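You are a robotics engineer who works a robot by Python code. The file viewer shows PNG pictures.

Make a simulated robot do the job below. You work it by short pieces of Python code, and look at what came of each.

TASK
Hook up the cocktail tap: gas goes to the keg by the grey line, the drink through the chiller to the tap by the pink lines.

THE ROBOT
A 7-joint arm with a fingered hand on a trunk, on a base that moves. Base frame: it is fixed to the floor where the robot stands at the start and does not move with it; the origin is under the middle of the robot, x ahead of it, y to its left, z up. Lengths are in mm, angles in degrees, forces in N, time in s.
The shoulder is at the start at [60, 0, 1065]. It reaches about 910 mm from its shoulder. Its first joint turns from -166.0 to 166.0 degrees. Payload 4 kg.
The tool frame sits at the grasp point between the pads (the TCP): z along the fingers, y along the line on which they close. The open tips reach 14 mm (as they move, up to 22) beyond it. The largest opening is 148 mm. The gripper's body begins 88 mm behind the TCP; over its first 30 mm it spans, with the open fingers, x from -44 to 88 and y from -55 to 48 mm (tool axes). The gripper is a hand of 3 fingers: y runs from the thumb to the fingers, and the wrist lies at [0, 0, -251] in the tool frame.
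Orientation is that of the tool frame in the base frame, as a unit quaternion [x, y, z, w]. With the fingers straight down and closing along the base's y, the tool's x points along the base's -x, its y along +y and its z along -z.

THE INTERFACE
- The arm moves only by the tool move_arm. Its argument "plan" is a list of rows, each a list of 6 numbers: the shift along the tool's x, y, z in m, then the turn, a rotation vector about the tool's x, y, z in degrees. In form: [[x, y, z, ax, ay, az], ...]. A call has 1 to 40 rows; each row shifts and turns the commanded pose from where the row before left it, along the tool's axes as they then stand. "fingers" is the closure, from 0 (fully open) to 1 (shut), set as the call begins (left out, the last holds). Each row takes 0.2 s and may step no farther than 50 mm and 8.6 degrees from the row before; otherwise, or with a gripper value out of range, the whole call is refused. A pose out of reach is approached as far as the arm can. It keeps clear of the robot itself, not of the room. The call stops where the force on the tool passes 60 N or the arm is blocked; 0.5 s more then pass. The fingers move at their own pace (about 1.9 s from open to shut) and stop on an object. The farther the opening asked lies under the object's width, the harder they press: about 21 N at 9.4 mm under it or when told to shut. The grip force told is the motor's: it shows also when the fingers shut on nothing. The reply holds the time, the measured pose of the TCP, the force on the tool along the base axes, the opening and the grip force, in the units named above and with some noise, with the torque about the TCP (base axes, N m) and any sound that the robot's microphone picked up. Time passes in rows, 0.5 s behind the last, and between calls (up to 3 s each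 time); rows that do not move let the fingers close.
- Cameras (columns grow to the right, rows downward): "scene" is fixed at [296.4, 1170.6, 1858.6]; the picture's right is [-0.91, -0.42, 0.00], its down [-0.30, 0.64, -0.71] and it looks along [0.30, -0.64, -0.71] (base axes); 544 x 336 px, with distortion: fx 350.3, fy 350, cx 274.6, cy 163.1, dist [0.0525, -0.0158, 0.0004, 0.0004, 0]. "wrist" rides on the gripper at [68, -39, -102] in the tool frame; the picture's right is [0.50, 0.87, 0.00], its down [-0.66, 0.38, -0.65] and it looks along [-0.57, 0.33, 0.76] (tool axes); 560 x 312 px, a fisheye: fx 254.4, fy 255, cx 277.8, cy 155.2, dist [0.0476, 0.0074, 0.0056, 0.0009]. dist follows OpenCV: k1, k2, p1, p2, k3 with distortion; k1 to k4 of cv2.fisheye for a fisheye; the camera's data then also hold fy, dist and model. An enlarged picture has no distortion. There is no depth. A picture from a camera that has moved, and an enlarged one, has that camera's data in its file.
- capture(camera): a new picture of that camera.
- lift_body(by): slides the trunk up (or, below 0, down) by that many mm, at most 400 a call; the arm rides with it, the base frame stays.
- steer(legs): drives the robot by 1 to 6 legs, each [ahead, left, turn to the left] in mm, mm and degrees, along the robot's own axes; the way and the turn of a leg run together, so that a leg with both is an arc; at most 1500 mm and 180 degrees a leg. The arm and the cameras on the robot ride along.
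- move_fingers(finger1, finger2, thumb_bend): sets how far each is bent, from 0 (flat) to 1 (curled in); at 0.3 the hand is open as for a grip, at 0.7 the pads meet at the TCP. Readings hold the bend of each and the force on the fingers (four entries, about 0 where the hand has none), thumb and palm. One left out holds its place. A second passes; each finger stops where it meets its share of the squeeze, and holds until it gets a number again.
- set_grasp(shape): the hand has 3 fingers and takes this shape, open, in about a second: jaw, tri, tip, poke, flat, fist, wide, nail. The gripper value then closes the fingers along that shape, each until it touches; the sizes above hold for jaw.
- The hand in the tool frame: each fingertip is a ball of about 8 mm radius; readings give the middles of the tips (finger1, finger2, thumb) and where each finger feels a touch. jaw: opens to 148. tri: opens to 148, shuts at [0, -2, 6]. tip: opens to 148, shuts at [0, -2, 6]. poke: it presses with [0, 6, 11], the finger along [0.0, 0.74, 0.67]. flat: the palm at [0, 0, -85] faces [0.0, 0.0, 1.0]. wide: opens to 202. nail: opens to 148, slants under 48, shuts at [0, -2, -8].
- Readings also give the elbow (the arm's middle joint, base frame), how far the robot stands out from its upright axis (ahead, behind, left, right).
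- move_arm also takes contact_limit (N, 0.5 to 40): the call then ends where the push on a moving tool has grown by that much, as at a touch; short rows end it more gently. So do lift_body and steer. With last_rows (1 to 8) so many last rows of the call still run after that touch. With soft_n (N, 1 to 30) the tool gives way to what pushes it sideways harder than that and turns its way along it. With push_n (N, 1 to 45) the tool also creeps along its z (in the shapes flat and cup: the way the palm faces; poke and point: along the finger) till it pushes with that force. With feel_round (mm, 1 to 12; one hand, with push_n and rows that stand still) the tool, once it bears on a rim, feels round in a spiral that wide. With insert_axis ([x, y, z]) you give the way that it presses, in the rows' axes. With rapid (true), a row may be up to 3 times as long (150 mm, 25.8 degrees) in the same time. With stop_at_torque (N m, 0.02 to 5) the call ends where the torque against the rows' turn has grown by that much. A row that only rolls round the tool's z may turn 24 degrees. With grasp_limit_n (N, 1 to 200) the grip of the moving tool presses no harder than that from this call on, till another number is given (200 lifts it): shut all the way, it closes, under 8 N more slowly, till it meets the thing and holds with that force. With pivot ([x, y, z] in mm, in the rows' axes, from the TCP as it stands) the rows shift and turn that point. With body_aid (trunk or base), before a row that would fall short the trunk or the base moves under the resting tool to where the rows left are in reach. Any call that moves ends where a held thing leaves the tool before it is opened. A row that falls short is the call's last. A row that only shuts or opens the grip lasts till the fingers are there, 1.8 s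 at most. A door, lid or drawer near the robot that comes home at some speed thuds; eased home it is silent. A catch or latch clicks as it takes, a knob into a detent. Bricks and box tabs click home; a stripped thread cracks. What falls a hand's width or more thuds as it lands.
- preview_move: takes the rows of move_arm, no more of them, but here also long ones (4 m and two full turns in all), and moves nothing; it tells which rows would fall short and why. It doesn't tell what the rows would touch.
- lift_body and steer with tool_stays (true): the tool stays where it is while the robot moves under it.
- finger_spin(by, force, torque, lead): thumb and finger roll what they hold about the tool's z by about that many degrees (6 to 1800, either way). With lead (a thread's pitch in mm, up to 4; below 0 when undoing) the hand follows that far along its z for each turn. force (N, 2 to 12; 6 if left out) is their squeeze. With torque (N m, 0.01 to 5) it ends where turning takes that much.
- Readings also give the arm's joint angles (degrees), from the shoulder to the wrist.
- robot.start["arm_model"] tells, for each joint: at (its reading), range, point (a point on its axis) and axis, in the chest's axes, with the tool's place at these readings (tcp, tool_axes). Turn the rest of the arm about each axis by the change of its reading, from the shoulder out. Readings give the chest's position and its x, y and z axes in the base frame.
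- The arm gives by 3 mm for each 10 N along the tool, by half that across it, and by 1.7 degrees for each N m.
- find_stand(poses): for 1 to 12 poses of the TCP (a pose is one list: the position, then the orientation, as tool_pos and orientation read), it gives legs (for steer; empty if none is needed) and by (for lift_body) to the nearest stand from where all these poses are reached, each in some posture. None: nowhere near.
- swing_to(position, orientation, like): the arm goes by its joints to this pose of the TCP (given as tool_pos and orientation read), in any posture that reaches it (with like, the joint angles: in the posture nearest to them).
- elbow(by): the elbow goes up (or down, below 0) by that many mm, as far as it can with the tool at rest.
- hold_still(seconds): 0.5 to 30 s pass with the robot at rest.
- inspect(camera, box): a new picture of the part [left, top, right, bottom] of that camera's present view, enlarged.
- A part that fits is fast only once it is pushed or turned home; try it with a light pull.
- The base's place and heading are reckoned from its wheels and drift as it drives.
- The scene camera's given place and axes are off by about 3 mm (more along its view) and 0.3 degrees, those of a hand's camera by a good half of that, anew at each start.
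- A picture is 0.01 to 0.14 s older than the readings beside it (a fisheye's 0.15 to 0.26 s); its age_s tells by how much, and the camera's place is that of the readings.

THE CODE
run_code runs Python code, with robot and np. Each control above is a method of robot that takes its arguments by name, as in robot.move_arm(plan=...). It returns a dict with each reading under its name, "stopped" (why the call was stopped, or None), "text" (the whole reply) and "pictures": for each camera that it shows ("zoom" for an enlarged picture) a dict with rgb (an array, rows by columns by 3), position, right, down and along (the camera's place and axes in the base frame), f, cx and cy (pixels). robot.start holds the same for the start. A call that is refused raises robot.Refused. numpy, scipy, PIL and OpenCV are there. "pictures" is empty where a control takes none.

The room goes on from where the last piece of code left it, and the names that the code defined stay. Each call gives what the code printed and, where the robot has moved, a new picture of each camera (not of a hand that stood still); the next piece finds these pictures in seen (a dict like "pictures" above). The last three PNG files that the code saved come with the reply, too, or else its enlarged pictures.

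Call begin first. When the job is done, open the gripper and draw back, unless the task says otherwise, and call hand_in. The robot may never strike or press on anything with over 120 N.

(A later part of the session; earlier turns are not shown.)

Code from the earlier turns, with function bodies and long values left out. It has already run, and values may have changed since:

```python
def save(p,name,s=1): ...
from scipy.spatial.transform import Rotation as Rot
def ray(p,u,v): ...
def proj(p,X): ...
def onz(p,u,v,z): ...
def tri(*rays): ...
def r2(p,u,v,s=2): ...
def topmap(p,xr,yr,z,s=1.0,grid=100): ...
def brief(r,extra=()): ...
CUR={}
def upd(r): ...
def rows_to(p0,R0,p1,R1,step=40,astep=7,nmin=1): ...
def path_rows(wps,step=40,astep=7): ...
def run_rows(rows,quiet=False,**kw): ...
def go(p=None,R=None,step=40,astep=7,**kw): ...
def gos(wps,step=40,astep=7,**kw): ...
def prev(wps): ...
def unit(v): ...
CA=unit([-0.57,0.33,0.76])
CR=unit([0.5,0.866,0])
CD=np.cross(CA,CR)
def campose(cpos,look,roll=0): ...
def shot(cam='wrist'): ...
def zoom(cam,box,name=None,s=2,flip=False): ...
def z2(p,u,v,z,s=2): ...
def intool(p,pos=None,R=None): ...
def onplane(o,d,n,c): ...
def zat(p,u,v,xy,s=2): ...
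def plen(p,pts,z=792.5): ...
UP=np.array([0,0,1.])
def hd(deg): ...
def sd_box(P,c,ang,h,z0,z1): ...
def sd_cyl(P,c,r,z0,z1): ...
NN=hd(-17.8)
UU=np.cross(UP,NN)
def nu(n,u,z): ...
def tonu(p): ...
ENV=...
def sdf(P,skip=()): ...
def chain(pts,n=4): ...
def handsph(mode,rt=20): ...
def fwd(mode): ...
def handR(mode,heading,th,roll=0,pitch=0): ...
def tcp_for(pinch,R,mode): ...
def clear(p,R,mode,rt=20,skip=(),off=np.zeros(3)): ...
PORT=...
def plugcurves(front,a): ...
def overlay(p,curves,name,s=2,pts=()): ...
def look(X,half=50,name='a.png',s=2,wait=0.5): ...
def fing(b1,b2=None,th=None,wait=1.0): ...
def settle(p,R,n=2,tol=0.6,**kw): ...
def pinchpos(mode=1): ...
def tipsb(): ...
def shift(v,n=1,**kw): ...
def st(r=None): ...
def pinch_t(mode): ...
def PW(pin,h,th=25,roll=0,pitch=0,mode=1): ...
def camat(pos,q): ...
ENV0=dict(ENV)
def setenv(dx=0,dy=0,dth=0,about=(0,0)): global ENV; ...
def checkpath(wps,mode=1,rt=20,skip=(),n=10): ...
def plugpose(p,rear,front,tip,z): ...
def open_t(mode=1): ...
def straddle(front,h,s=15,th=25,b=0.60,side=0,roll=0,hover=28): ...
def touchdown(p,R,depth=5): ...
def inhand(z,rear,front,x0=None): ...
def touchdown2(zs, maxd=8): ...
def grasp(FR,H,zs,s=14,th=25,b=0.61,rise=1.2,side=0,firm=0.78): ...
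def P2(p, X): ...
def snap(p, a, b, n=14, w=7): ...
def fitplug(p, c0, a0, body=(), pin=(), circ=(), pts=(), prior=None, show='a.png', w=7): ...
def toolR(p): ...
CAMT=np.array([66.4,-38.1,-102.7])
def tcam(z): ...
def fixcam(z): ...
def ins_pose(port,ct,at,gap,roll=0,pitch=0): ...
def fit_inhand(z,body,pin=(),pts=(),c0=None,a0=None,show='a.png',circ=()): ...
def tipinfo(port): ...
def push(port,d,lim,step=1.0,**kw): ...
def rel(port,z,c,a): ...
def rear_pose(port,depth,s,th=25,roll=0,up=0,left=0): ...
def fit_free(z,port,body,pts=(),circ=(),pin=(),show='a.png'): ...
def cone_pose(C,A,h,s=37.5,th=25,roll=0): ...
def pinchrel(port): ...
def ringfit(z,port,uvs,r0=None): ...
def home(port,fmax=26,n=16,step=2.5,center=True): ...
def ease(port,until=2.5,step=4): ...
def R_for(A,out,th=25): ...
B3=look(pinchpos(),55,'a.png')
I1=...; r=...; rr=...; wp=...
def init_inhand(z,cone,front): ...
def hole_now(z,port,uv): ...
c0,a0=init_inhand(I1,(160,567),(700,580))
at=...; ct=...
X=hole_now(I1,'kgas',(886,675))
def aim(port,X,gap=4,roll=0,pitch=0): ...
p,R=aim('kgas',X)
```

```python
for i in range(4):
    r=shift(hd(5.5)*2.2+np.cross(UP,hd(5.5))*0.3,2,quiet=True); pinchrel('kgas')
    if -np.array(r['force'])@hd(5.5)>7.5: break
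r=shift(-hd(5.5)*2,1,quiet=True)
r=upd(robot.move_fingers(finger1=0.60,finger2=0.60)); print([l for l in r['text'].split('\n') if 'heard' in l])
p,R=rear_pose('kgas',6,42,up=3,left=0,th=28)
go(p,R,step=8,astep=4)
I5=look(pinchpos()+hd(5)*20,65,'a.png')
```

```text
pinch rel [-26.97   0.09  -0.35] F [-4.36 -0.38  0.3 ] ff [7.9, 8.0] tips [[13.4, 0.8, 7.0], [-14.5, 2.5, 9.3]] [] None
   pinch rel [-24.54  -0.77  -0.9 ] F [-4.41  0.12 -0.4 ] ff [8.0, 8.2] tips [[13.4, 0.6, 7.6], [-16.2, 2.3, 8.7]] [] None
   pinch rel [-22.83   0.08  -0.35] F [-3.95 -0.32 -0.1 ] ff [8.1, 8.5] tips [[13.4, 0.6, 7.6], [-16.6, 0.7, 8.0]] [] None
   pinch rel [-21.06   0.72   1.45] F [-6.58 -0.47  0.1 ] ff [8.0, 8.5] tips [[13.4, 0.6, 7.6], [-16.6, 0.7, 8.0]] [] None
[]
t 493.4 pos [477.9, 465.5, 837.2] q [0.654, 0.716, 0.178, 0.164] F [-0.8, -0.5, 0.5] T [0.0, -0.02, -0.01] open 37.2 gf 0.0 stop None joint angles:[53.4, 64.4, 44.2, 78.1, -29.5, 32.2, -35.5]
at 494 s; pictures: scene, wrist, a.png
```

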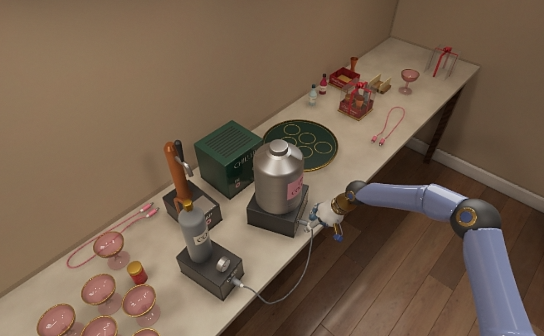

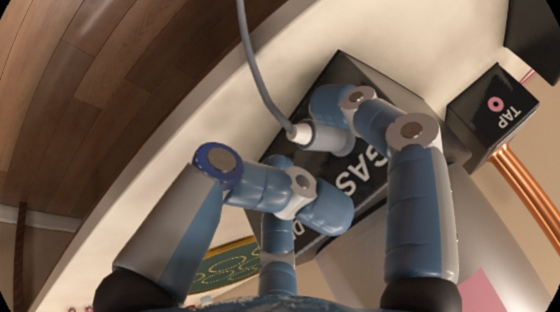

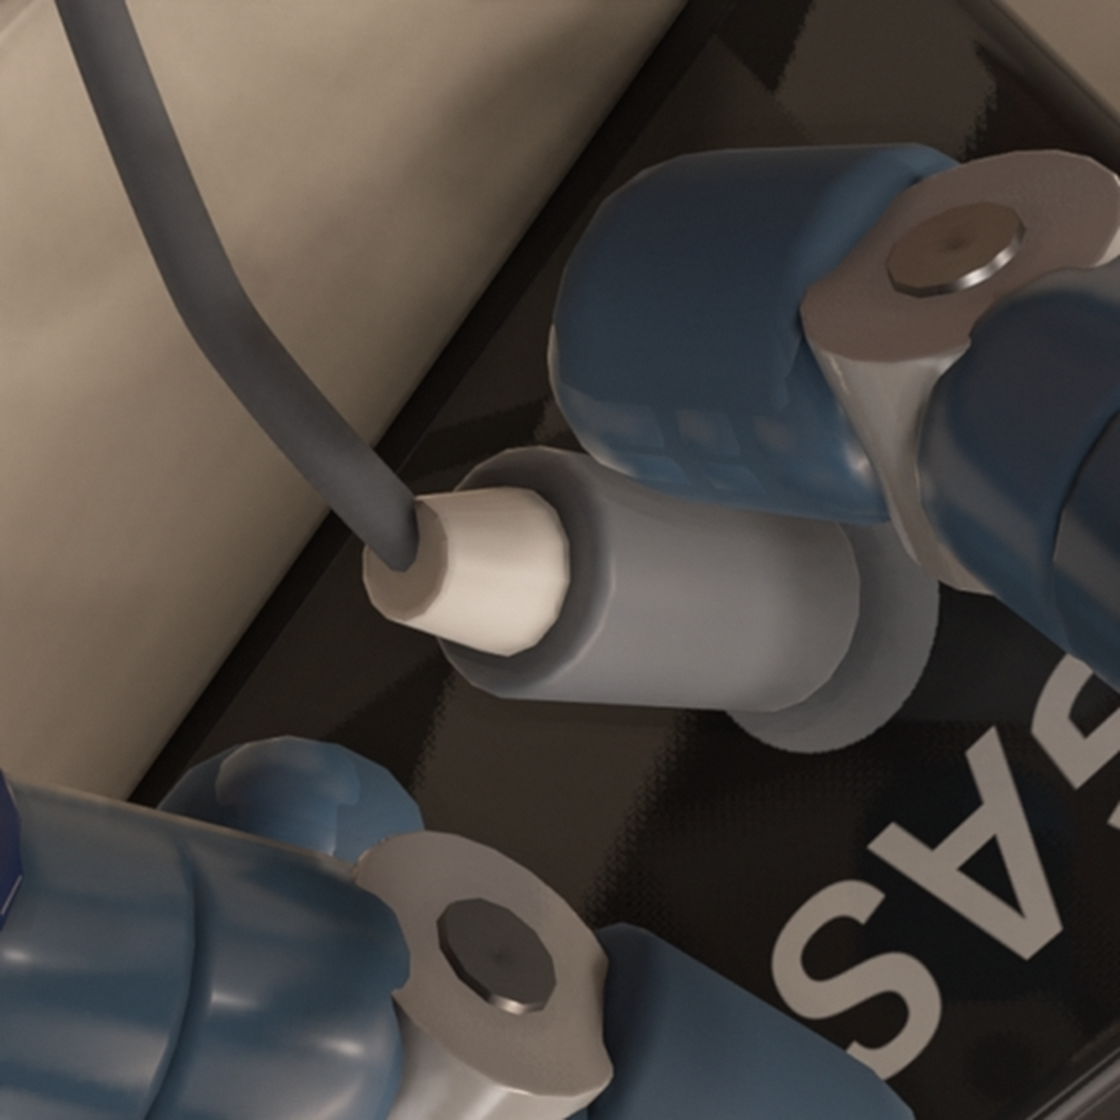

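```python
Pn=ringfit(I5,'kgas',[(938,590),(920,685),(870,735),(810,753),(760,740),(730,714)],r0=12.1)
PORT['kgas']=(Pn,5.5)
C,A=fit_free(I5,'kgas',body=[((520,699),(750,711)),((550,449),(580,453))],pts=[(-40,(405,565))],circ=[(0,9,[(860,590),(845,660),(800,700),(845,535)])],show=None)
def rearpush(port,C,A,th,roll=0,fmax=24,s=36):
    P,h=PORT[port]
    p,R=cone_pose(C,A,h,s=s,th=th,roll=roll); print('clear',clear(p,R,1,20),clear(p+hd(h)*20,R,1,20))
    fing(0.62,wait=0.5)
    go(p,R,step=5,astep=4,quiet=True); settle(p,R,n=2)
    robot.move_fingers(finger1=0.66,finger2=0.66); robot.move_fingers(finger1=0.74,finger2=0.74); upd(robot.hold_still(seconds=0.5)); pinchrel(port)
    return home(port,fmax=fmax)
r=rearpush('kgas',C,A,14)
I9=look(PORT['kgas'][0]-hd(5.5)*20,70,'a.png')
```

```text
ring centre [-0.56  0.7 ] r 12.0 rms 0.1296884873896245
fit rms 0.73 front [531.45 469.68 831.47] axis [99.69  7.77 -1.22]
tip rel [ 8.21  0.01 -0.1 ] yaw -1.0 pitch -0.7 gap 6.8
clear (23.4, 'kegbase', 'th') (3.6, 'kegbase', 'f2')
bend [0.62, 0.62, 0.99] tips [[20.2, 10.8, 5.8], [-19.4, 12.7, 6.1], [-0.2, 28.6, -38.7]] ff [0.1, 0.0, 0.0, 0.1, 0.1, 0.1] F [-0.2, -0.01, -0.02]
   pinch rel [-45.05   1.71  -1.2 ] F [ 3.53 -0.34  0.05] ff [6.9, 6.6] tips [[11.7, 3.7, 6.5], [-10.2, 3.6, 5.0]] [] None
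   pinch rel [-44.61   0.8   -0.69] F [ 0.97 -0.39 -0.8 ] ff [6.9, 6.4] tips [[10.5, 3.1, 5.6], [-9.6, 2.7, 5.3]] [] None
   pinch rel [-44.68  -0.95   1.42] F [ 0.41  0.06 -1.2 ] ff [7.1, 6.6] tips [[10.6, 1.3, 5.2], [-9.9, 1.9, 3.6]] [] None
   pinch rel [-44.01   0.23   2.37] F [-3.14 -0.3   0.1 ] ff [7.8, 7.3] tips [[11.0, -0.2, 5.1], [-10.1, 0.1, 3.4]] [] None
   pinch rel [-43.5    0.4    0.46] F [-4.74 -0.15 -0.1 ] ff [8.3, 7.8] tips [[11.2, -0.8, 4.3], [-10.2, -1.8, 2.6]] [] None
   pinch rel [-42.74  -0.31   1.42] F [-6.63  1.04 -0.4 ] ff [8.7, 8.0] tips [[11.0, -1.6, 3.6], [-10.4, -1.6, 2.4]] [] None
   pinch rel [-41.16  -0.22  -0.38] F [-8.9   0.45  0.6 ] ff [9.3, 8.6] tips [[11.4, -3.2, 4.2], [-9.9, -2.3, 2.9]] [] None
   pinch rel [-41.53   0.38  -0.51] F [-9.51  1.42  0.3 ] ff [9.5, 8.8] tips [[10.7, -3.7, 3.6], [-10.0, -4.5, 2.1]] [] None
   pinch rel [-40.62  -0.77   0.87] F [-11.39   0.69  -0.1 ] ff [10.2, 9.2] tips [[10.6, -4.6, 3.2], [-9.8, -4.2, 2.6]] [] None
   pinch rel [-39.7    0.01   0.77] F [-14.15   1.16   0.5 ] ff [10.7, 9.9] tips [[10.9, -5.4, 2.8], [-10.1, -6.0, 2.2]] [] None
   pinch rel [-40.04  -0.44  -0.95] F [-16.22   0.56   1.3 ] ff [11.7, 10.6] tips [[11.1, -8.5, 3.0], [-9.8, -7.7, 0.7]] [] None
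  !! heard: snap
   pinch rel [-37.18   1.1    0.05] F [-12.53  -0.7    1.6 ] ff [10.8, 10.2] tips [[11.1, -8.5, 3.0], [-9.8, -7.7, 0.7]] ['heard: snap'] None
at 510 s; pictures: scene, wrist, a.png
```

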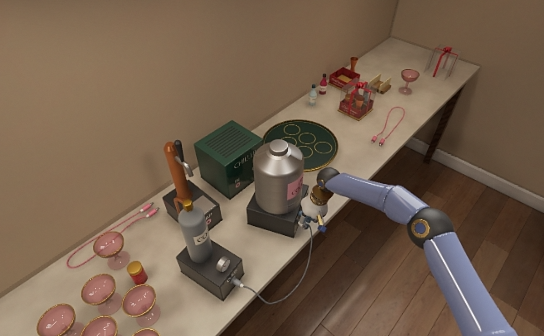

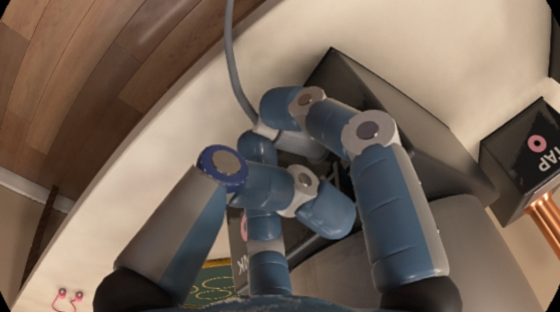

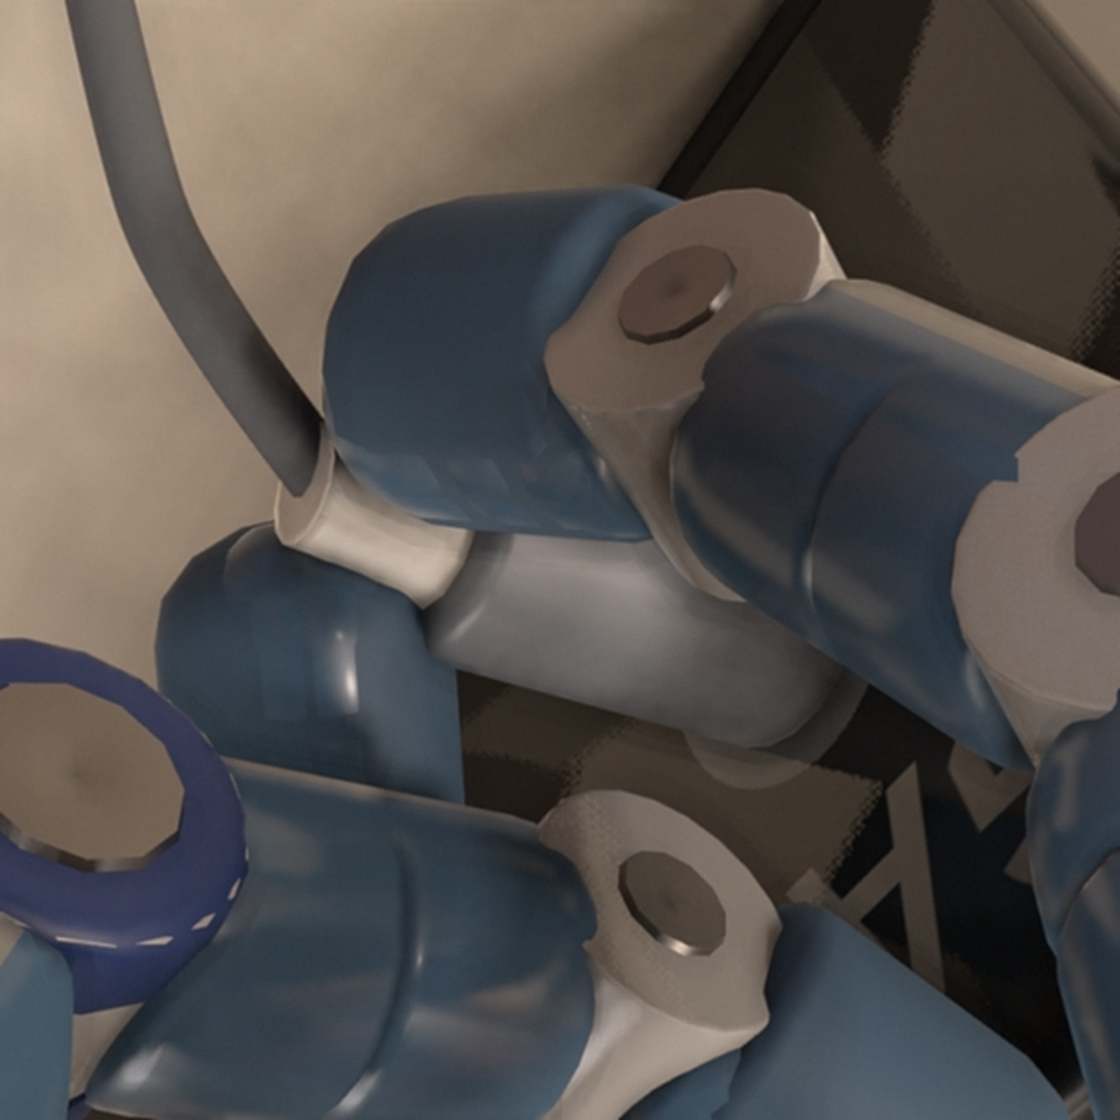

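```python
ease('kgas',until=1.5)
fing(0.58)
pp,h=PORT['kgas'];A=hd(h)
p,R=cone_pose(pp,A,h,s=48,th=22); go(p+[0,0,12],R,step=6,astep=5,quiet=True)
I10=look(pp-A*15,60,'a.png')
r=gos([PW(pp-A*75+[0,0,90],h)],step=15)
z=zoom('scene',[200,190,340,320],'b.png')
```

```text
pinch rel [-34.92  -0.2   -0.87] F [-9.18 -0.42  0.5 ] ff [9.7, 9.4] tips [[11.2, -5.2, 4.0], [-9.7, -6.1, 2.3]] [] None
   pinch rel [-37.84   0.17  -0.14] F [-6.28 -0.5   1.  ] ff [9.1, 8.5] tips [[10.7, -4.3, 4.1], [-8.5, -4.0, 1.6]] [] None
   pinch rel [-37.1    1.4   -1.17] F [-2.75 -0.34  1.3 ] ff [8.2, 8.8] tips [[10.0, -1.6, 5.2], [-10.1, -2.2, 3.3]] [] None
   pinch rel [-37.1   -0.47  -1.24] F [-2.11  0.    1.6 ] ff [8.4, 8.7] tips [[10.7, -1.1, 5.4], [-10.7, -0.8, 3.5]] [] None
   pinch rel [-37.13   0.87   0.84] F [-0.54 -0.35  2.4 ] ff [7.9, 8.6] tips [[10.4, 1.2, 5.2], [-9.5, 0.9, 3.3]] [] None
   pinch rel [-38.23   0.43  -0.46] F [3.1  0.91 2.1 ] ff [7.8, 8.0] tips [[9.9, 2.2, 6.1], [-10.1, 1.8, 3.9]] [] None
bend [0.57, 0.57, 1.0] tips [[26.9, 16.1, 6.5], [-27.1, 15.0, 5.7], [-0.5, 27.7, -38.1]] ff [0.0, 0.0, 0.0, 0.0, 0.0, 0.0] F [-0.19, 0.14, -0.08]
t 519.1 pos [453.0, 461.8, 927.6] q [0.656, 0.723, 0.161, 0.145] F [1.1, 0.3, -0.7] T [0.05, 0.01, -0.04] open 38.6 gf 0.0 stop None joint angles:[57.1, 54.6, 48.0, 79.1, -26.1, 43.2, -35.8]
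at 519 s; pictures: scene, wrist, a.png, b.png
```

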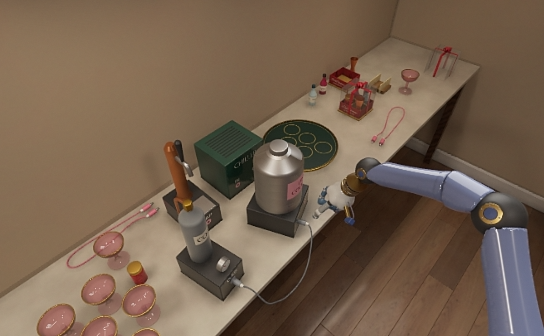

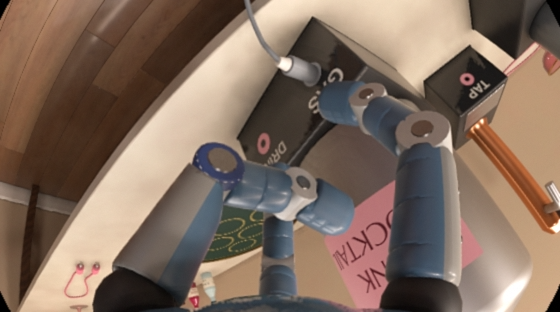

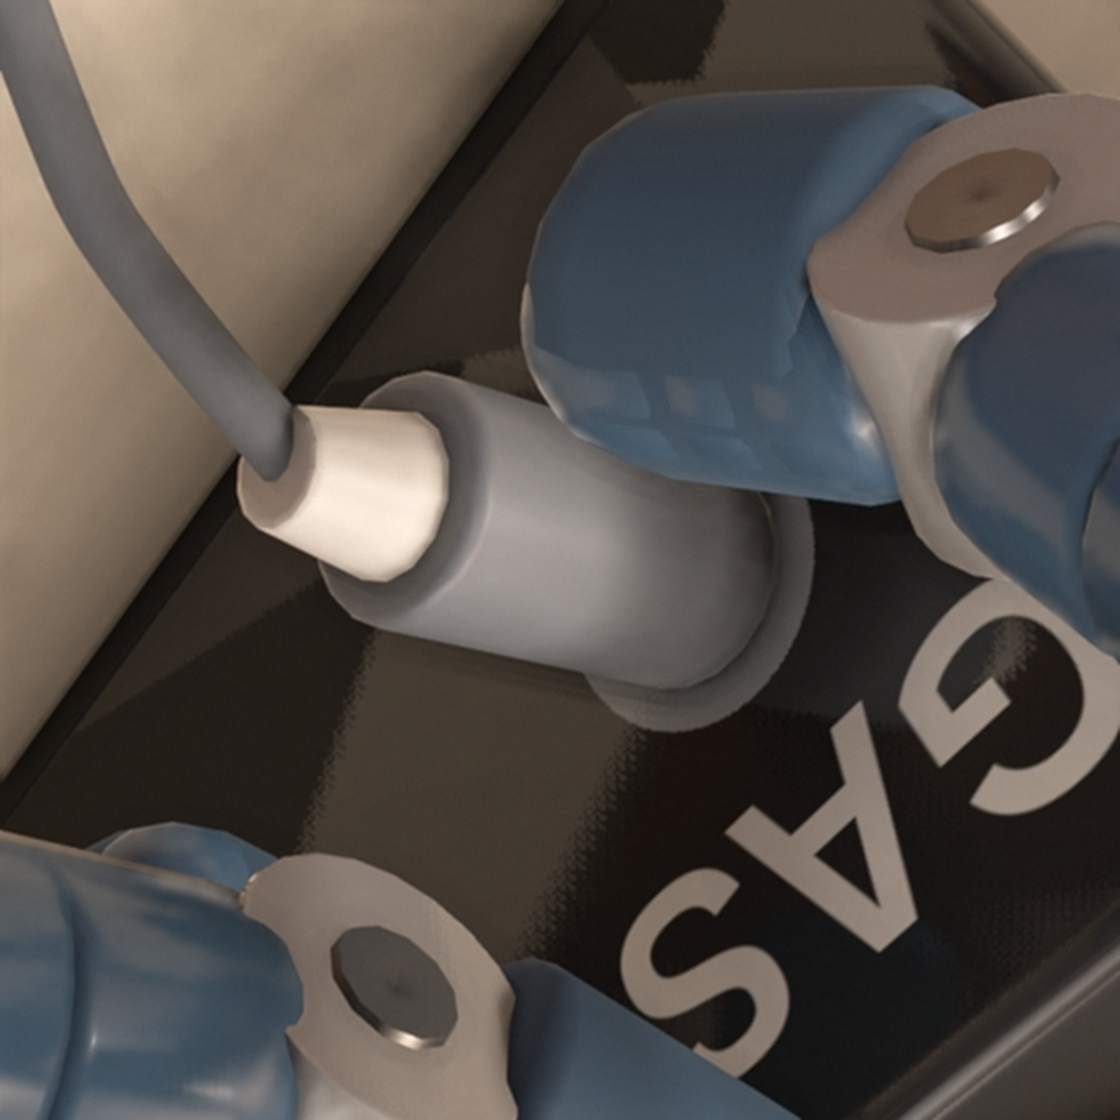

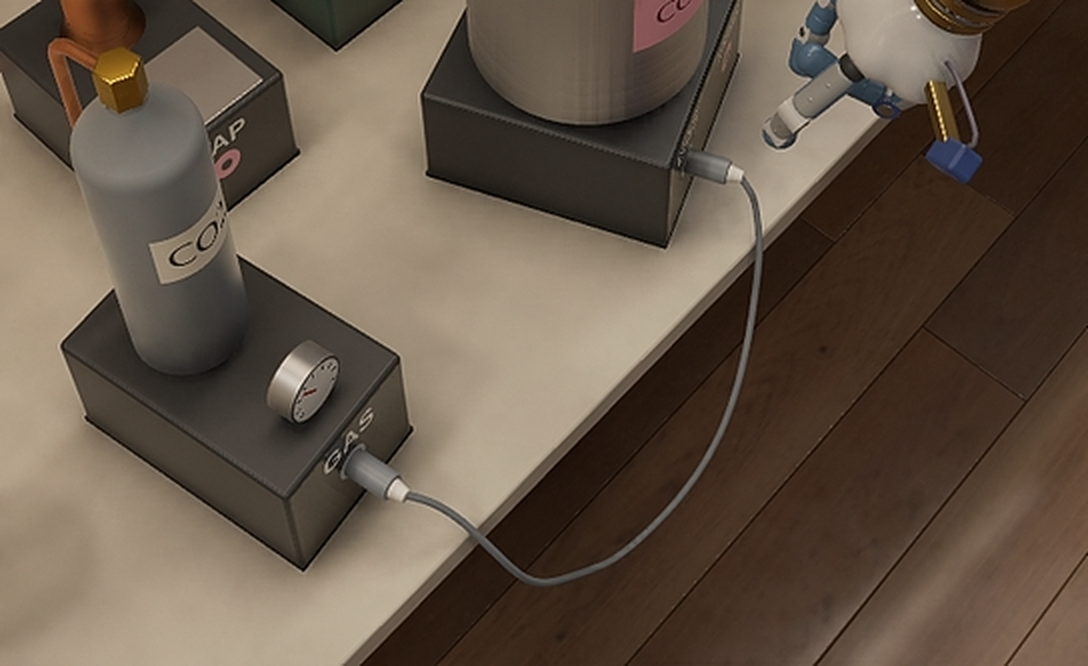

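```python
def robnu():
    x,y,h=CUR['r']['robot x, y, heading']; return tonu([x,y,0])[:2],h
def drive(n,u,**kw):
    (n0,u0),h=robnu(); d=NN*(n-n0)+UU*(u-u0); a=hd(h)
    r=upd(robot.steer(legs=[[float(d@a),float(d@np.cross(UP,a)),float(-17.8-h)]],**kw)); print('drive',r['stopped'],robnu(),'tcp',tonu(CUR['p'])); return r
def armclear(r=None):
    r=CUR['r'] if r is None else r; e=np.array(r['elbow']); w=CUR['p']+CUR['R'].apply([0,0,-251]); sh=np.array(r['chest position'])+60*np.array(r['chest axes'][0])
    t=np.linspace(0,1,20)[:,None]; P=np.r_[w+(e-w)*t,e+(sh-e)*t]; rad=np.r_[np.linspace(45,70,20),np.full(20,75)]
    b=min(((d-rad).min(),k) for k,d in sdf(P).items()); print('   arm clear %.0f %s'%b,'elbow',tonu(e),'wrist',tonu(w),'J',r['joint angles']); return b[0]
r=go(*PW(nu(110,770,1230),-18),step=30)
r=drive(-40,770)
fing(0.45,wait=0.5)
wp=[PW(nu(520,790,1130),-40,th=10,roll=10)];checkpath(wp,rt=55);rr=prev(wp)
```

```text
t 523.0 pos [332.0, 699.1, 1236.2] q [0.79, 0.574, 0.131, 0.174] F [-0.2, 0.4, -0.1] T [-0.01, -0.01, 0.01] open 38.3 gf 0.0 stop None joint angles:[80.3, -24.7, 50.0, 102.4, 32.4, 72.7, -32.9]
drive None (array([-47.25, 772.96]), -17.5) tcp [ 404.13  735.76 1236.1 ]
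bend [0.45, 0.45, 1.0] tips [[47.1, 27.0, 6.0], [-46.2, 27.0, 5.7], [0.0, 28.3, -38.3]] ff [0.0, 0.1, 0.0, 0.0, 0.1, 0.0] F [0.32, -0.11, 0.23]
clearance [(68.4, 'spout', 'f1')]
every row is in reach
fingertips at the last pose, as now bent (base frame): [[783.0, 617.0, 1129.0], [723.0, 546.0, 1145.0], [753.0, 591.0, 1180.0]]
at 528 s; pictures: scene, wrist
```

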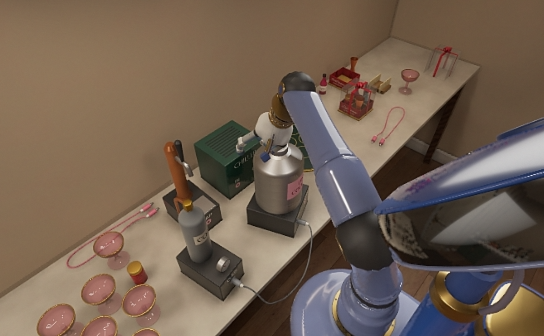

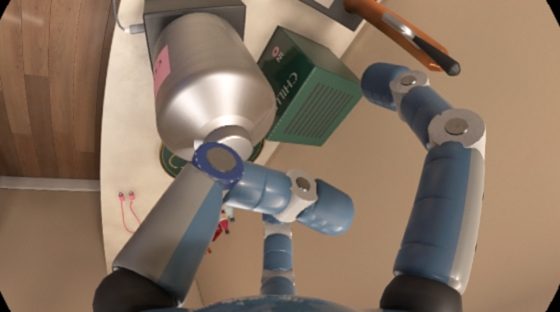

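```python
def envcurves(keys):
    out=[]
    for k in keys:
        e=ENV[k]
        if e[0]=='b':
            a=hd(e[2]);b=np.cross(UP,a);c=np.array([e[1][0],e[1][1],0]);Q=[c+a*e[3][0]*i+b*e[3][1]*j for i,j in((1,1),(1,-1),(-1,-1),(-1,1),(1,1))]
            seg=lambda p,q:np.linspace(p,q,12)
            for z in e[4:6]: out+=[seg(p+UP*z,q+UP*z) for p,q in zip(Q,Q[1:])]
            out+=[seg(p+UP*e[4],p+UP*e[5]) for p in Q[:4]]
        else:
            for z in e[3:5]: out.append(np.array([[e[1][0],e[1][1],z]+e[2]*hd(t) for t in range(0,361,10)]))
    return out
wp=[PW(nu(490,790,1080),-30,th=10,roll=0)];checkpath(wp,rt=55);rr=prev(wp)
r=gos(wp,step=15,astep=4); armclear()
V1=shot(); V1['tp']=CUR['p'];V1['tR']=CUR['R']
overlay(fixcam(V1),envcurves(['kegbase','keg','chiller','tapbase','tower','spout','gasbase']),'a.png',2)
V1z=look(nu(600,680,830),65,'b.png')
```

```text
clearance [(50.2, 'keg', 'f2')]
every row is in reach
fingertips at the last pose, as now bent (base frame): [[749.0, 633.0, 1087.0], [702.0, 552.0, 1087.0], [720.0, 596.0, 1131.0]]
t 530.5 pos [701.7, 605.6, 1087.9] q [0.862, 0.5, 0.043, 0.074] F [-0.2, 1.0, 0.1] T [0.02, 0.01, 0.02] open 49.2 gf 0.2 stop None joint angles:[121.0, -32.9, 102.1, 96.1, 35.0, 68.9, -12.6]
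   arm clear 197 co2top elbow [ 139.24  912.76 1369.7 ] wrist [ 441.1   799.96 1335.22] J [121.0, -32.9, 102.1, 96.1, 35.0, 68.9, -12.6]
at 531 s; pictures: scene, wrist, a.png, b.png
```

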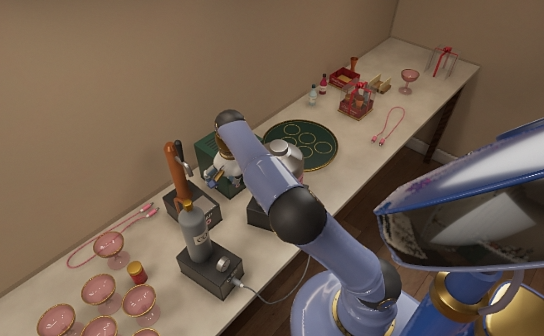

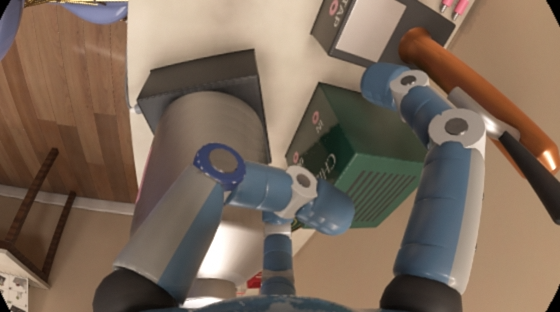

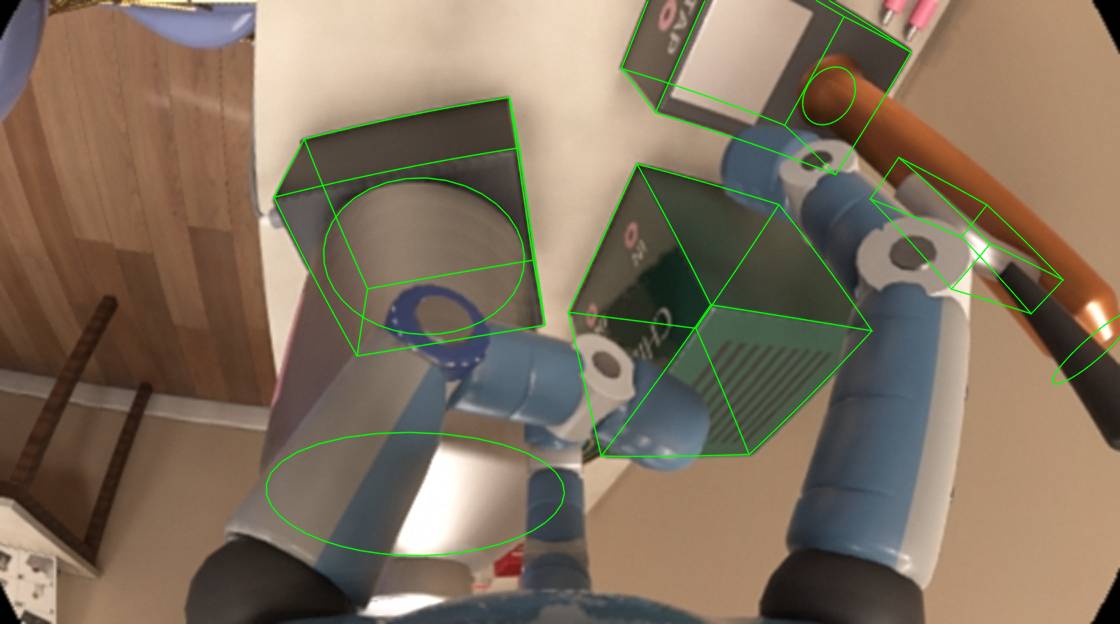

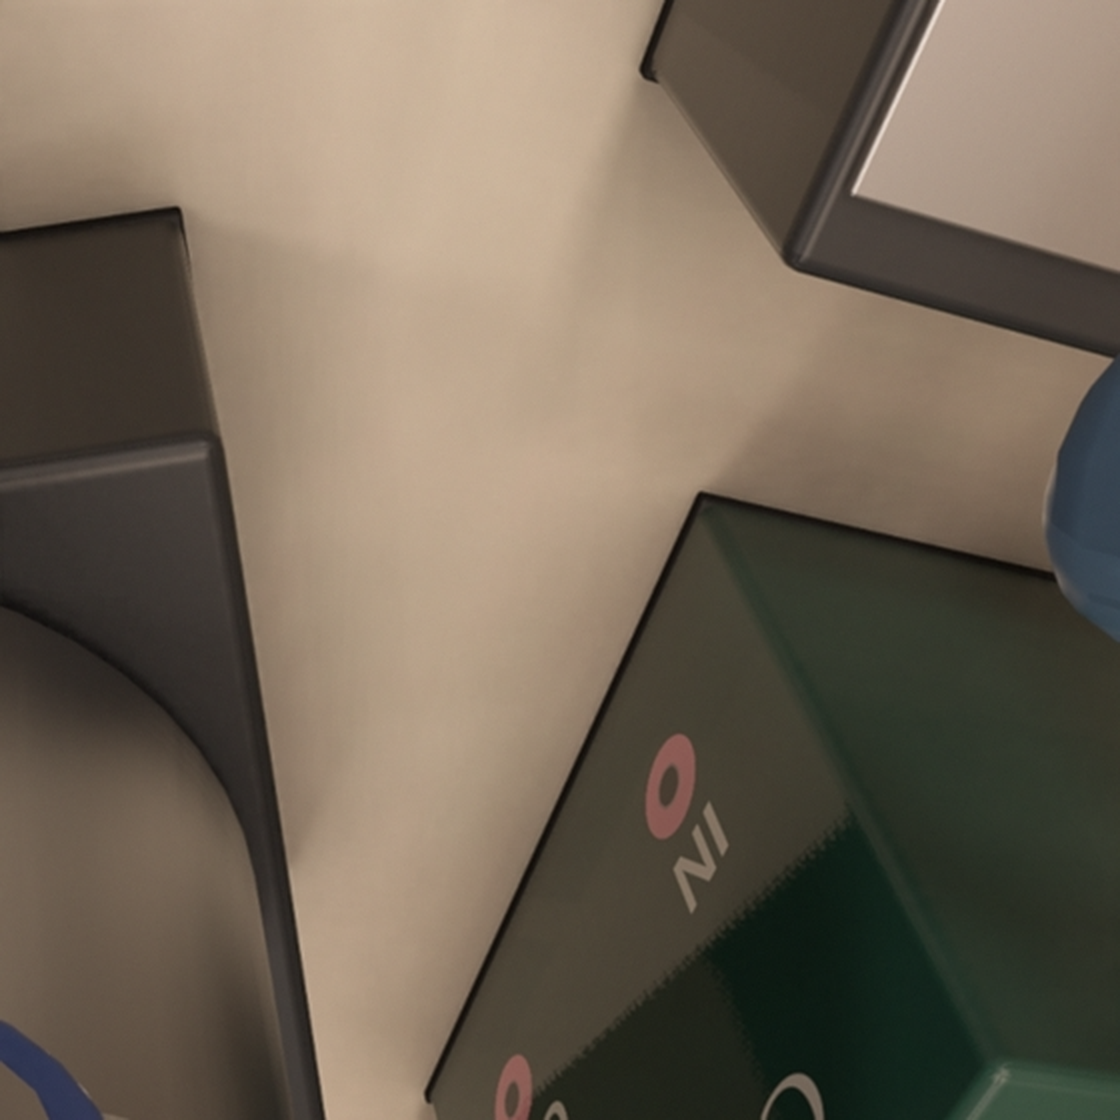

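```python
t=fixcam(V1z)
for n,uv,z in [('keg BL',(180,208),780),('ch FL',(700,491),780),('ch FR',(424,1097),780),('tap FR',(640,72),780),('keg BL top',(213,440),872),('tap FR top',(790,262),872),('ch FL top',(995,1070),967)]:
    X=z2(t,*uv,z);print(n,X,tonu(X))
A=z2(t,700,491,780);B=z2(t,424,1097,780);hh=np.degrees(np.arctan2(*(A-B)[[1,0]]))-90;print(hh)
Xin=onplane(*r2(t,670,786),hd(hh),A@hd(hh)+1);Xout=onplane(*r2(t,513,1095),hd(hh),A@hd(hh)+1);print(Xin,tonu(Xin),Xout,tonu(Xout))
for k in('kegbase','chiller','tapbase'):
    e=ENV[k];a=hd(e[2]);b=np.cross(UP,a);c=np.array([e[1][0],e[1][1],0]);print(k,[(c+a*e[3][0]*i+b*e[3][1]*j)[:2] for i,j in((-1,1),(-1,-1),(1,-1),(1,1))])
print('tower',tonu(z2(fixcam(V1),828,85,872)))
```

```text
keg BL [710.17 529.03 780.  ] [514.45 720.8  780.  ]
ch FL [826.78 458.48 780.  ] [647.04 689.28 780.  ]
ch FR [767.53 264.04 780.  ] [650.07 486.03 780.  ]
tap FR [802.29 550.92 780.  ] [595.47 769.8  780.  ]
keg BL top [708.07 527.21 872.  ] [513.01 718.43 872.  ]
tap FR top [804.64 552.18 872.  ] [597.32 771.73 872.  ]
ch FL top [827.73 454.53 967.  ] [649.16 685.81 967.  ]
-16.94715996538713
[813.16 410.37 827.25] [648.79 639.3  827.25] [782.54 309.88 825.85] [650.35 534.26 825.85]
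kegbase [array([532.66, 513.4 ]), array([549.1 , 336.16]), array([726.34, 352.6 ]), array([709.9 , 529.84])]
chiller [array([825.31, 458.77]), array([765.11, 270.15]), array([934.69, 216.03]), array([994.89, 404.65])]
tapbase [array([837.14, 664.44]), array([802.64, 551.6 ]), array([972.86, 499.56]), array([1007.36,  612.4 ])]
tower [715.43 836.37 872.  ]
at 531 s; pictures: none, as the robot has not moved
```

```python
PORT['in']=(np.array([812.5,411,829.5]),-17.3);PORT['out']=(np.array([781.5,310.5,829.5]),-17.3);PORT['tap']=(np.array([820.3,608.5,829.5]),-17.0)
ENV0['tower']=('c',(938,573),25,880,1130);ENV0['spout']=('b',(886,590),-17,(44,12),1045,1100);ENV0['handle']=('c',(883,590),15,1090,1195);ENV0['chiller']=('b',(875.8,335.5),-17.3,(89,100),790,975);setenv(5.5,1)
def clr(port,d,th,roll,rt=18,skip=()):
    P,h=PORT[port];R=handR(1,h,th,roll);return clear(tcp_for(P-hd(h)*d,R,1),R,1,rt,skip)
for th in (6,10,14,18):
    for roll in (30,36,42,48):
        print(th,roll,' | '.join('%d: %.0f %s/%s'%(d,*[x if i==0 else x[:5] for i,x in enumerate(clr('in',d,th,roll))]) for d in (20,24,28,34,38,44)))
```

```text
6 30 20: -11 chill/palm | 24: -7 chill/palm | 28: -5 chill/palm | 34: 0 chill/palm | 38: 4 chill/palm | 44: 9 chill/palm
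6 36 20: -10 chill/palm | 24: -7 chill/palm | 28: -3 chill/palm | 34: 3 chill/palm | 38: 7 chill/palm | 44: 12 spout/wrist
6 42 20: -16 spout/wrist | 24: -12 spout/wrist | 28: -8 spout/wrist | 34: -3 spout/wrist | 38: 1 spout/wrist | 44: 7 spout/wrist
6 48 20: -9 chill/th | 24: -5 chill/th | 28: -1 chill/th | 34: 5 spout/wrist | 38: 7 tapba/palm | 44: 9 tapba/palm
10 30 20: -5 chill/th | 24: -1 chill/palm | 28: 2 chill/palm | 34: 8 chill/palm | 38: 11 chill/palm | 44: 8 kegba/th
10 36 20: -5 chill/th | 24: -1 chill/th | 28: 3 chill/th | 34: 9 chill/th | 38: 13 chill/th | 44: 9 kegba/th
10 42 20: -5 chill/th | 24: -1 chill/th | 28: 3 chill/th | 34: 9 chill/th | 38: 13 chill/th | 44: 10 kegba/th
10 48 20: -5 chill/th | 24: -1 chill/th | 28: 3 chill/th | 34: 8 tapba/palm | 38: 10 tapba/palm | 44: 10 kegba/th
14 30 20: -2 chill/th | 24: 2 chill/th | 28: 6 chill/th | 34: 12 kegba/th | 38: 8 kegba/th | 44: 3 kegba/th
14 36 20: -2 chill/th | 24: 2 chill/th | 28: 6 chill/th | 34: 12 kegba/th | 38: 9 kegba/th | 44: 4 kegba/th
14 42 20: -2 chill/th | 24: 2 chill/th | 28: 6 chill/th | 34: 12 chill/th | 38: 9 kegba/th | 44: 4 kegba/th
14 48 20: -2 chill/th | 24: 2 chill/th | 28: 6 chill/th | 34: 11 tapba/palm | 38: 10 kegba/th | 44: 4 kegba/th
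18 30 20: 2 chill/th | 24: 6 chill/th | 28: 10 keg/palm | 34: 5 keg/palm | 38: 2 keg/palm | 44: -2 keg/palm
18 36 20: 2 chill/th | 24: 6 chill/th | 28: 10 chill/th | 34: 6 kegba/th | 38: 3 kegba/th | 44: -2 kegba/th
18 42 20: 2 chill/th | 24: 6 chill/th | 28: 10 chill/th | 34: 7 kegba/th | 38: 4 kegba/th | 44: -2 kegba/th
18 48 20: 2 chill/th | 24: 6 chill/th | 28: 10 chill/th | 34: 7 kegba/th | 38: 3 kegba/th | 44: -2 kegba/th
at 531 s; pictures: none, as the robot has not moved
```

```python
from scipy.optimize import minimize
_S={}
def fastclear(p,R,rt=18,plug=True,th=16):
    key=(rt,plug,th)
    if key not in _S:
        S,N=handsph(1,rt)
        if plug:
            a=np.array([0,np.cos(np.radians(th)),np.sin(np.radians(th))]); S=np.r_[S,[[*(pinch_t(1)+a*s),r_] for s,r_ in((-20,6),(-10,9),(0,9),(10,9),(20,4),(30,3))]]
        _S[key]=S
    S=_S[key];P=R.apply(S[:,:3])+p
    return min((d-S[:,3]).min() for d in sdf(P).values())
def wpose(x,th): return PW(nu(*x[:3]),x[3],th,x[4],x[5])
def optpath(start,end,mids,th,rt=18,cap=28,iters=500,seed=0):
    rng=np.random.default_rng(seed); X=np.array(mids,float)
    def cost(X):
        W=[np.array(start,float),*X,np.array(end,float)];c=0;m=[]
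        for i,(a,b) in enumerate(zip(W,W[1:])):
            pa,Ra=wpose(a,th);pb,Rb=wpose(b,th);rv=(Ra.inv()*Rb).as_rotvec()
            cs=[fastclear(pa+(pb-pa)*t,Ra*Rot.from_rotvec(rv*t),rt,True,th) for t in np.linspace(0.15,1,6)]
            c+=sum(max(0,cap-v)**2 for v in cs)+0.3*np.linalg.norm(pb-pa)+0.5*np.degrees(np.linalg.norm(rv)); m.append(round(min(cs),1))
        return c,m
    c0,m0=cost(X)
    for it in range(iters):
        Y=X.copy();i=rng.integers(len(X));Y[i]+=rng.normal(size=6)*[6,8,8,3,3,3]*rng.choice([.4,1,2]);Y[:,5]=np.clip(Y[:,5],-20,20)
        c,m=cost(Y)
        if c<c0:X,c0,m0=Y,c,m
    print(np.round(X),m0);return X
endIN=[*tonu(PORT['in'][0]-hd(-17.3)*40),-17.3,42,0]
Xin_path=optpath([660,500,1040,-17,0,0],endIN,[[640,660,1020,-17,15,0],[612,700,940,-17,28,0],[610,680,860,-17,40,0]],16,iters=400)
```

```text
[[ 624.  651. 1041.  -27.    2.   -2.]
 [ 595.  674. 1007.  -35.   23.    0.]
 [ 574.  679.  920.  -45.   29.    3.]] [np.float64(30.1), np.float64(31.0), np.float64(28.3), np.float64(4.7)]
at 531 s; pictures: none, as the robot has not moved
```

```python
fing(0.645,wait=0.5)
PIN_=[[595,674,1007,-35,23,0],[574,679,920,-45,29,3],[592,660,860,-32,37,0],endIN]
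wp=[wpose(x,16) for x in PIN_];checkpath(wp,rt=18);rr=prev(wp)
assert 'every row' in rr['text']
for w in wp[:3]:
    r=go(*w,step=10,astep=3,quiet=True,contact_limit=5); print(r['stopped']); c=armclear()
    if r['stopped'] or c<15: break
V2=look(PORT['in'][0],60,'a.png')
z=zoom('scene',[170,110,330,270],'b.png')
```

```text
bend [0.64, 0.64, 1.0] tips [[16.9, 10.0, 5.4], [-16.4, 10.1, 6.4], [0.0, 27.8, -38.1]] ff [0.0, 0.0, 0.0, 0.1, 0.1, 0.0] F [-0.29, -0.42, 0.19]
clearance [(33.1, 'keg', 'f2'), (28.5, 'keg', 'f2'), (19.8, 'spout', 'wrist'), (4.7, 'kegbase', 'th')]
every row is in reach
fingertips at the last pose, as now bent (base frame): [[783.0, 437.0, 822.0], [775.0, 413.0, 845.0], [793.0, 454.0, 869.0]]
None
   arm clear 72 handle elbow [ 257.2   927.42 1261.5 ] wrist [ 552.27  789.8  1235.02] J [140.5, -57.9, 107.8, 77.9, 34.4, 61.6, -10.1]
None
   arm clear 9 co2top elbow [ 266.13  967.68 1196.  ] wrist [ 548.85  826.09 1134.36] J [135.6, -70.1, 107.2, 82.7, 36.2, 57.2, 4.0]
at 545 s; pictures: scene, wrist, a.png, b.png
```

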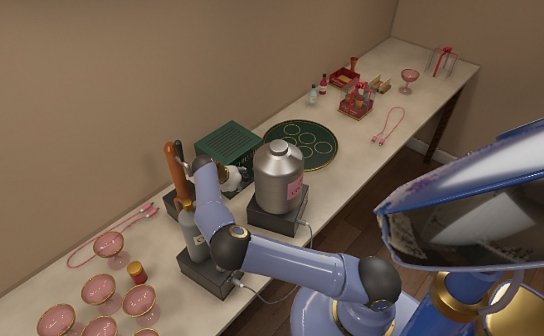

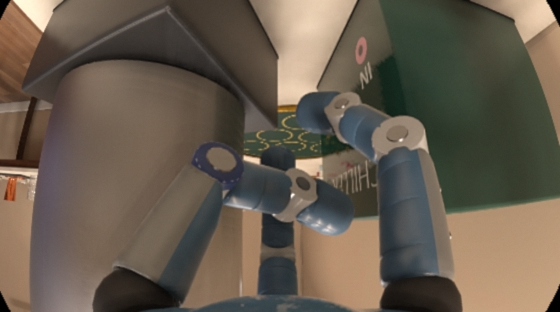

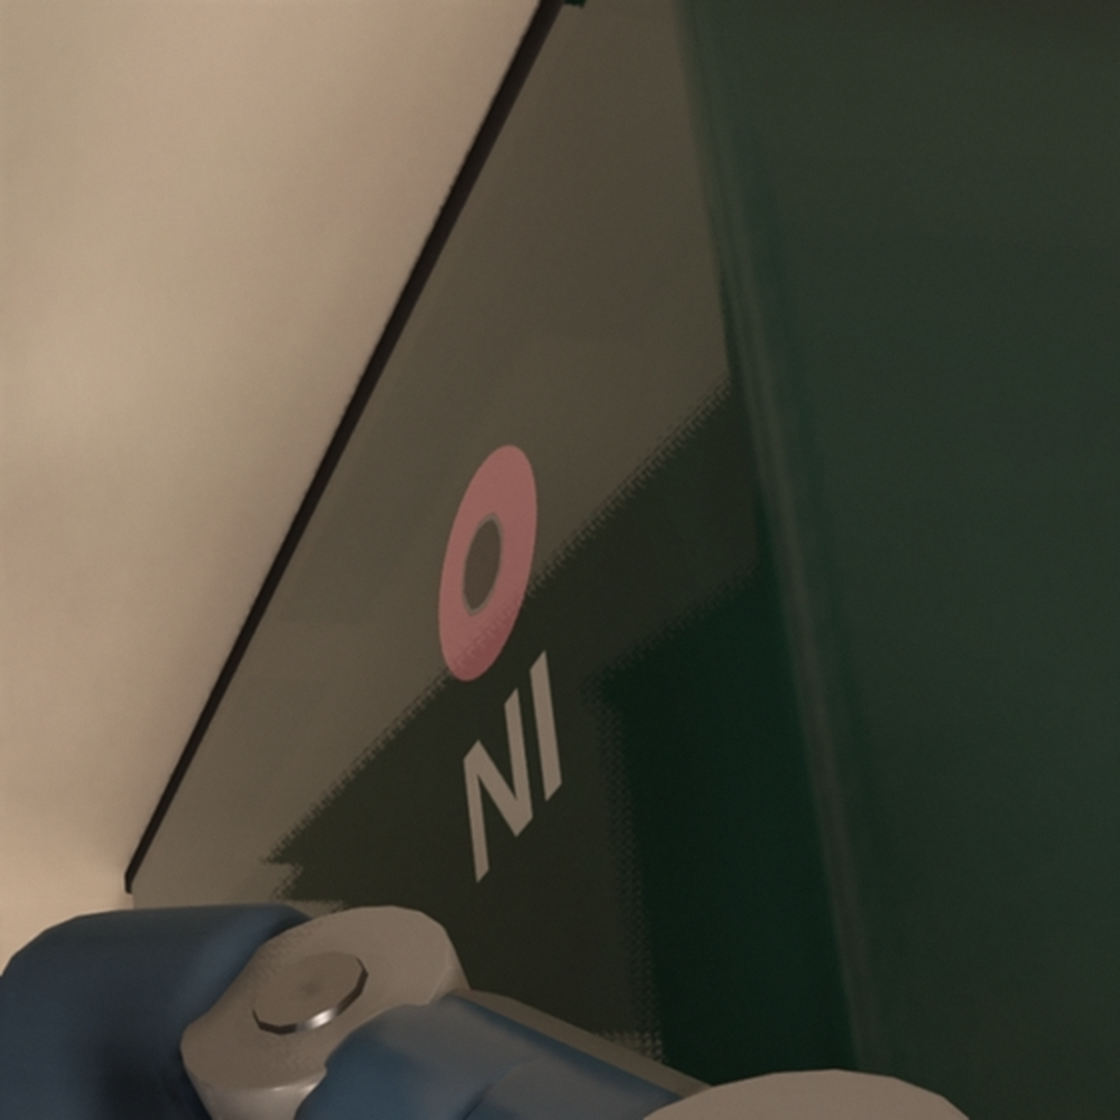

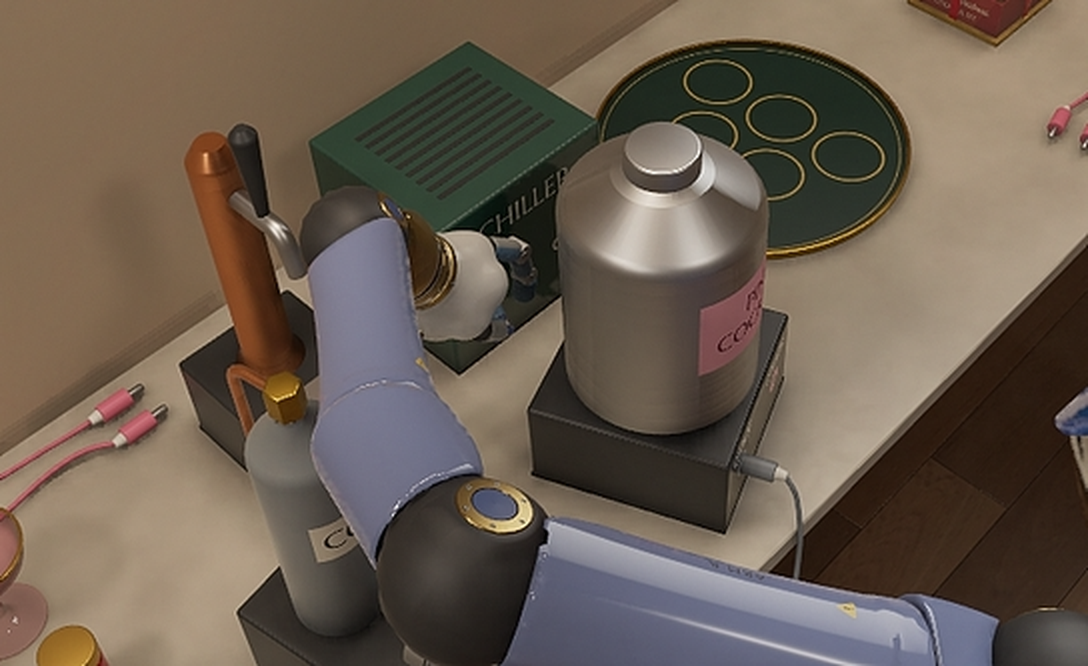

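```python
r=upd(robot.elbow(by=110)); print(r['stopped'],tonu(CUR['p'])); c=armclear()
print(tri(r2(fixcam(V2),482,564),r2(fixcam(V1z),670,786)))
if c>25:
  for w in wp[2:]:
    r=go(*w,step=8,astep=3,quiet=True,contact_limit=4); print(r['stopped']); c=armclear()
    if r['stopped'] or c<15: break
V3=look(PORT['in'][0],60,'a.png')
z=zoom('scene',[180,130,300,250],'b.png')
```

```text
None [566.4  685.36 927.3 ]
   arm clear 40 co2top elbow [ 264.58  882.84 1285.3 ] wrist [ 548.58  826.17 1134.32] J [151.8, -50.4, 144.4, 82.8, -10.0, 51.2, 34.2]
(array([810.57, 414.52, 831.97]), array([0.87, 0.87]))
None
   arm clear -7 co2 elbow [ 287.25  922.16 1213.2 ] wrist [ 555.64  826.51 1057.99] J [146.4, -64.3, 133.2, 81.2, 1.8, 42.4, 16.9]
at 550 s; pictures: scene, wrist, a.png, b.png
```

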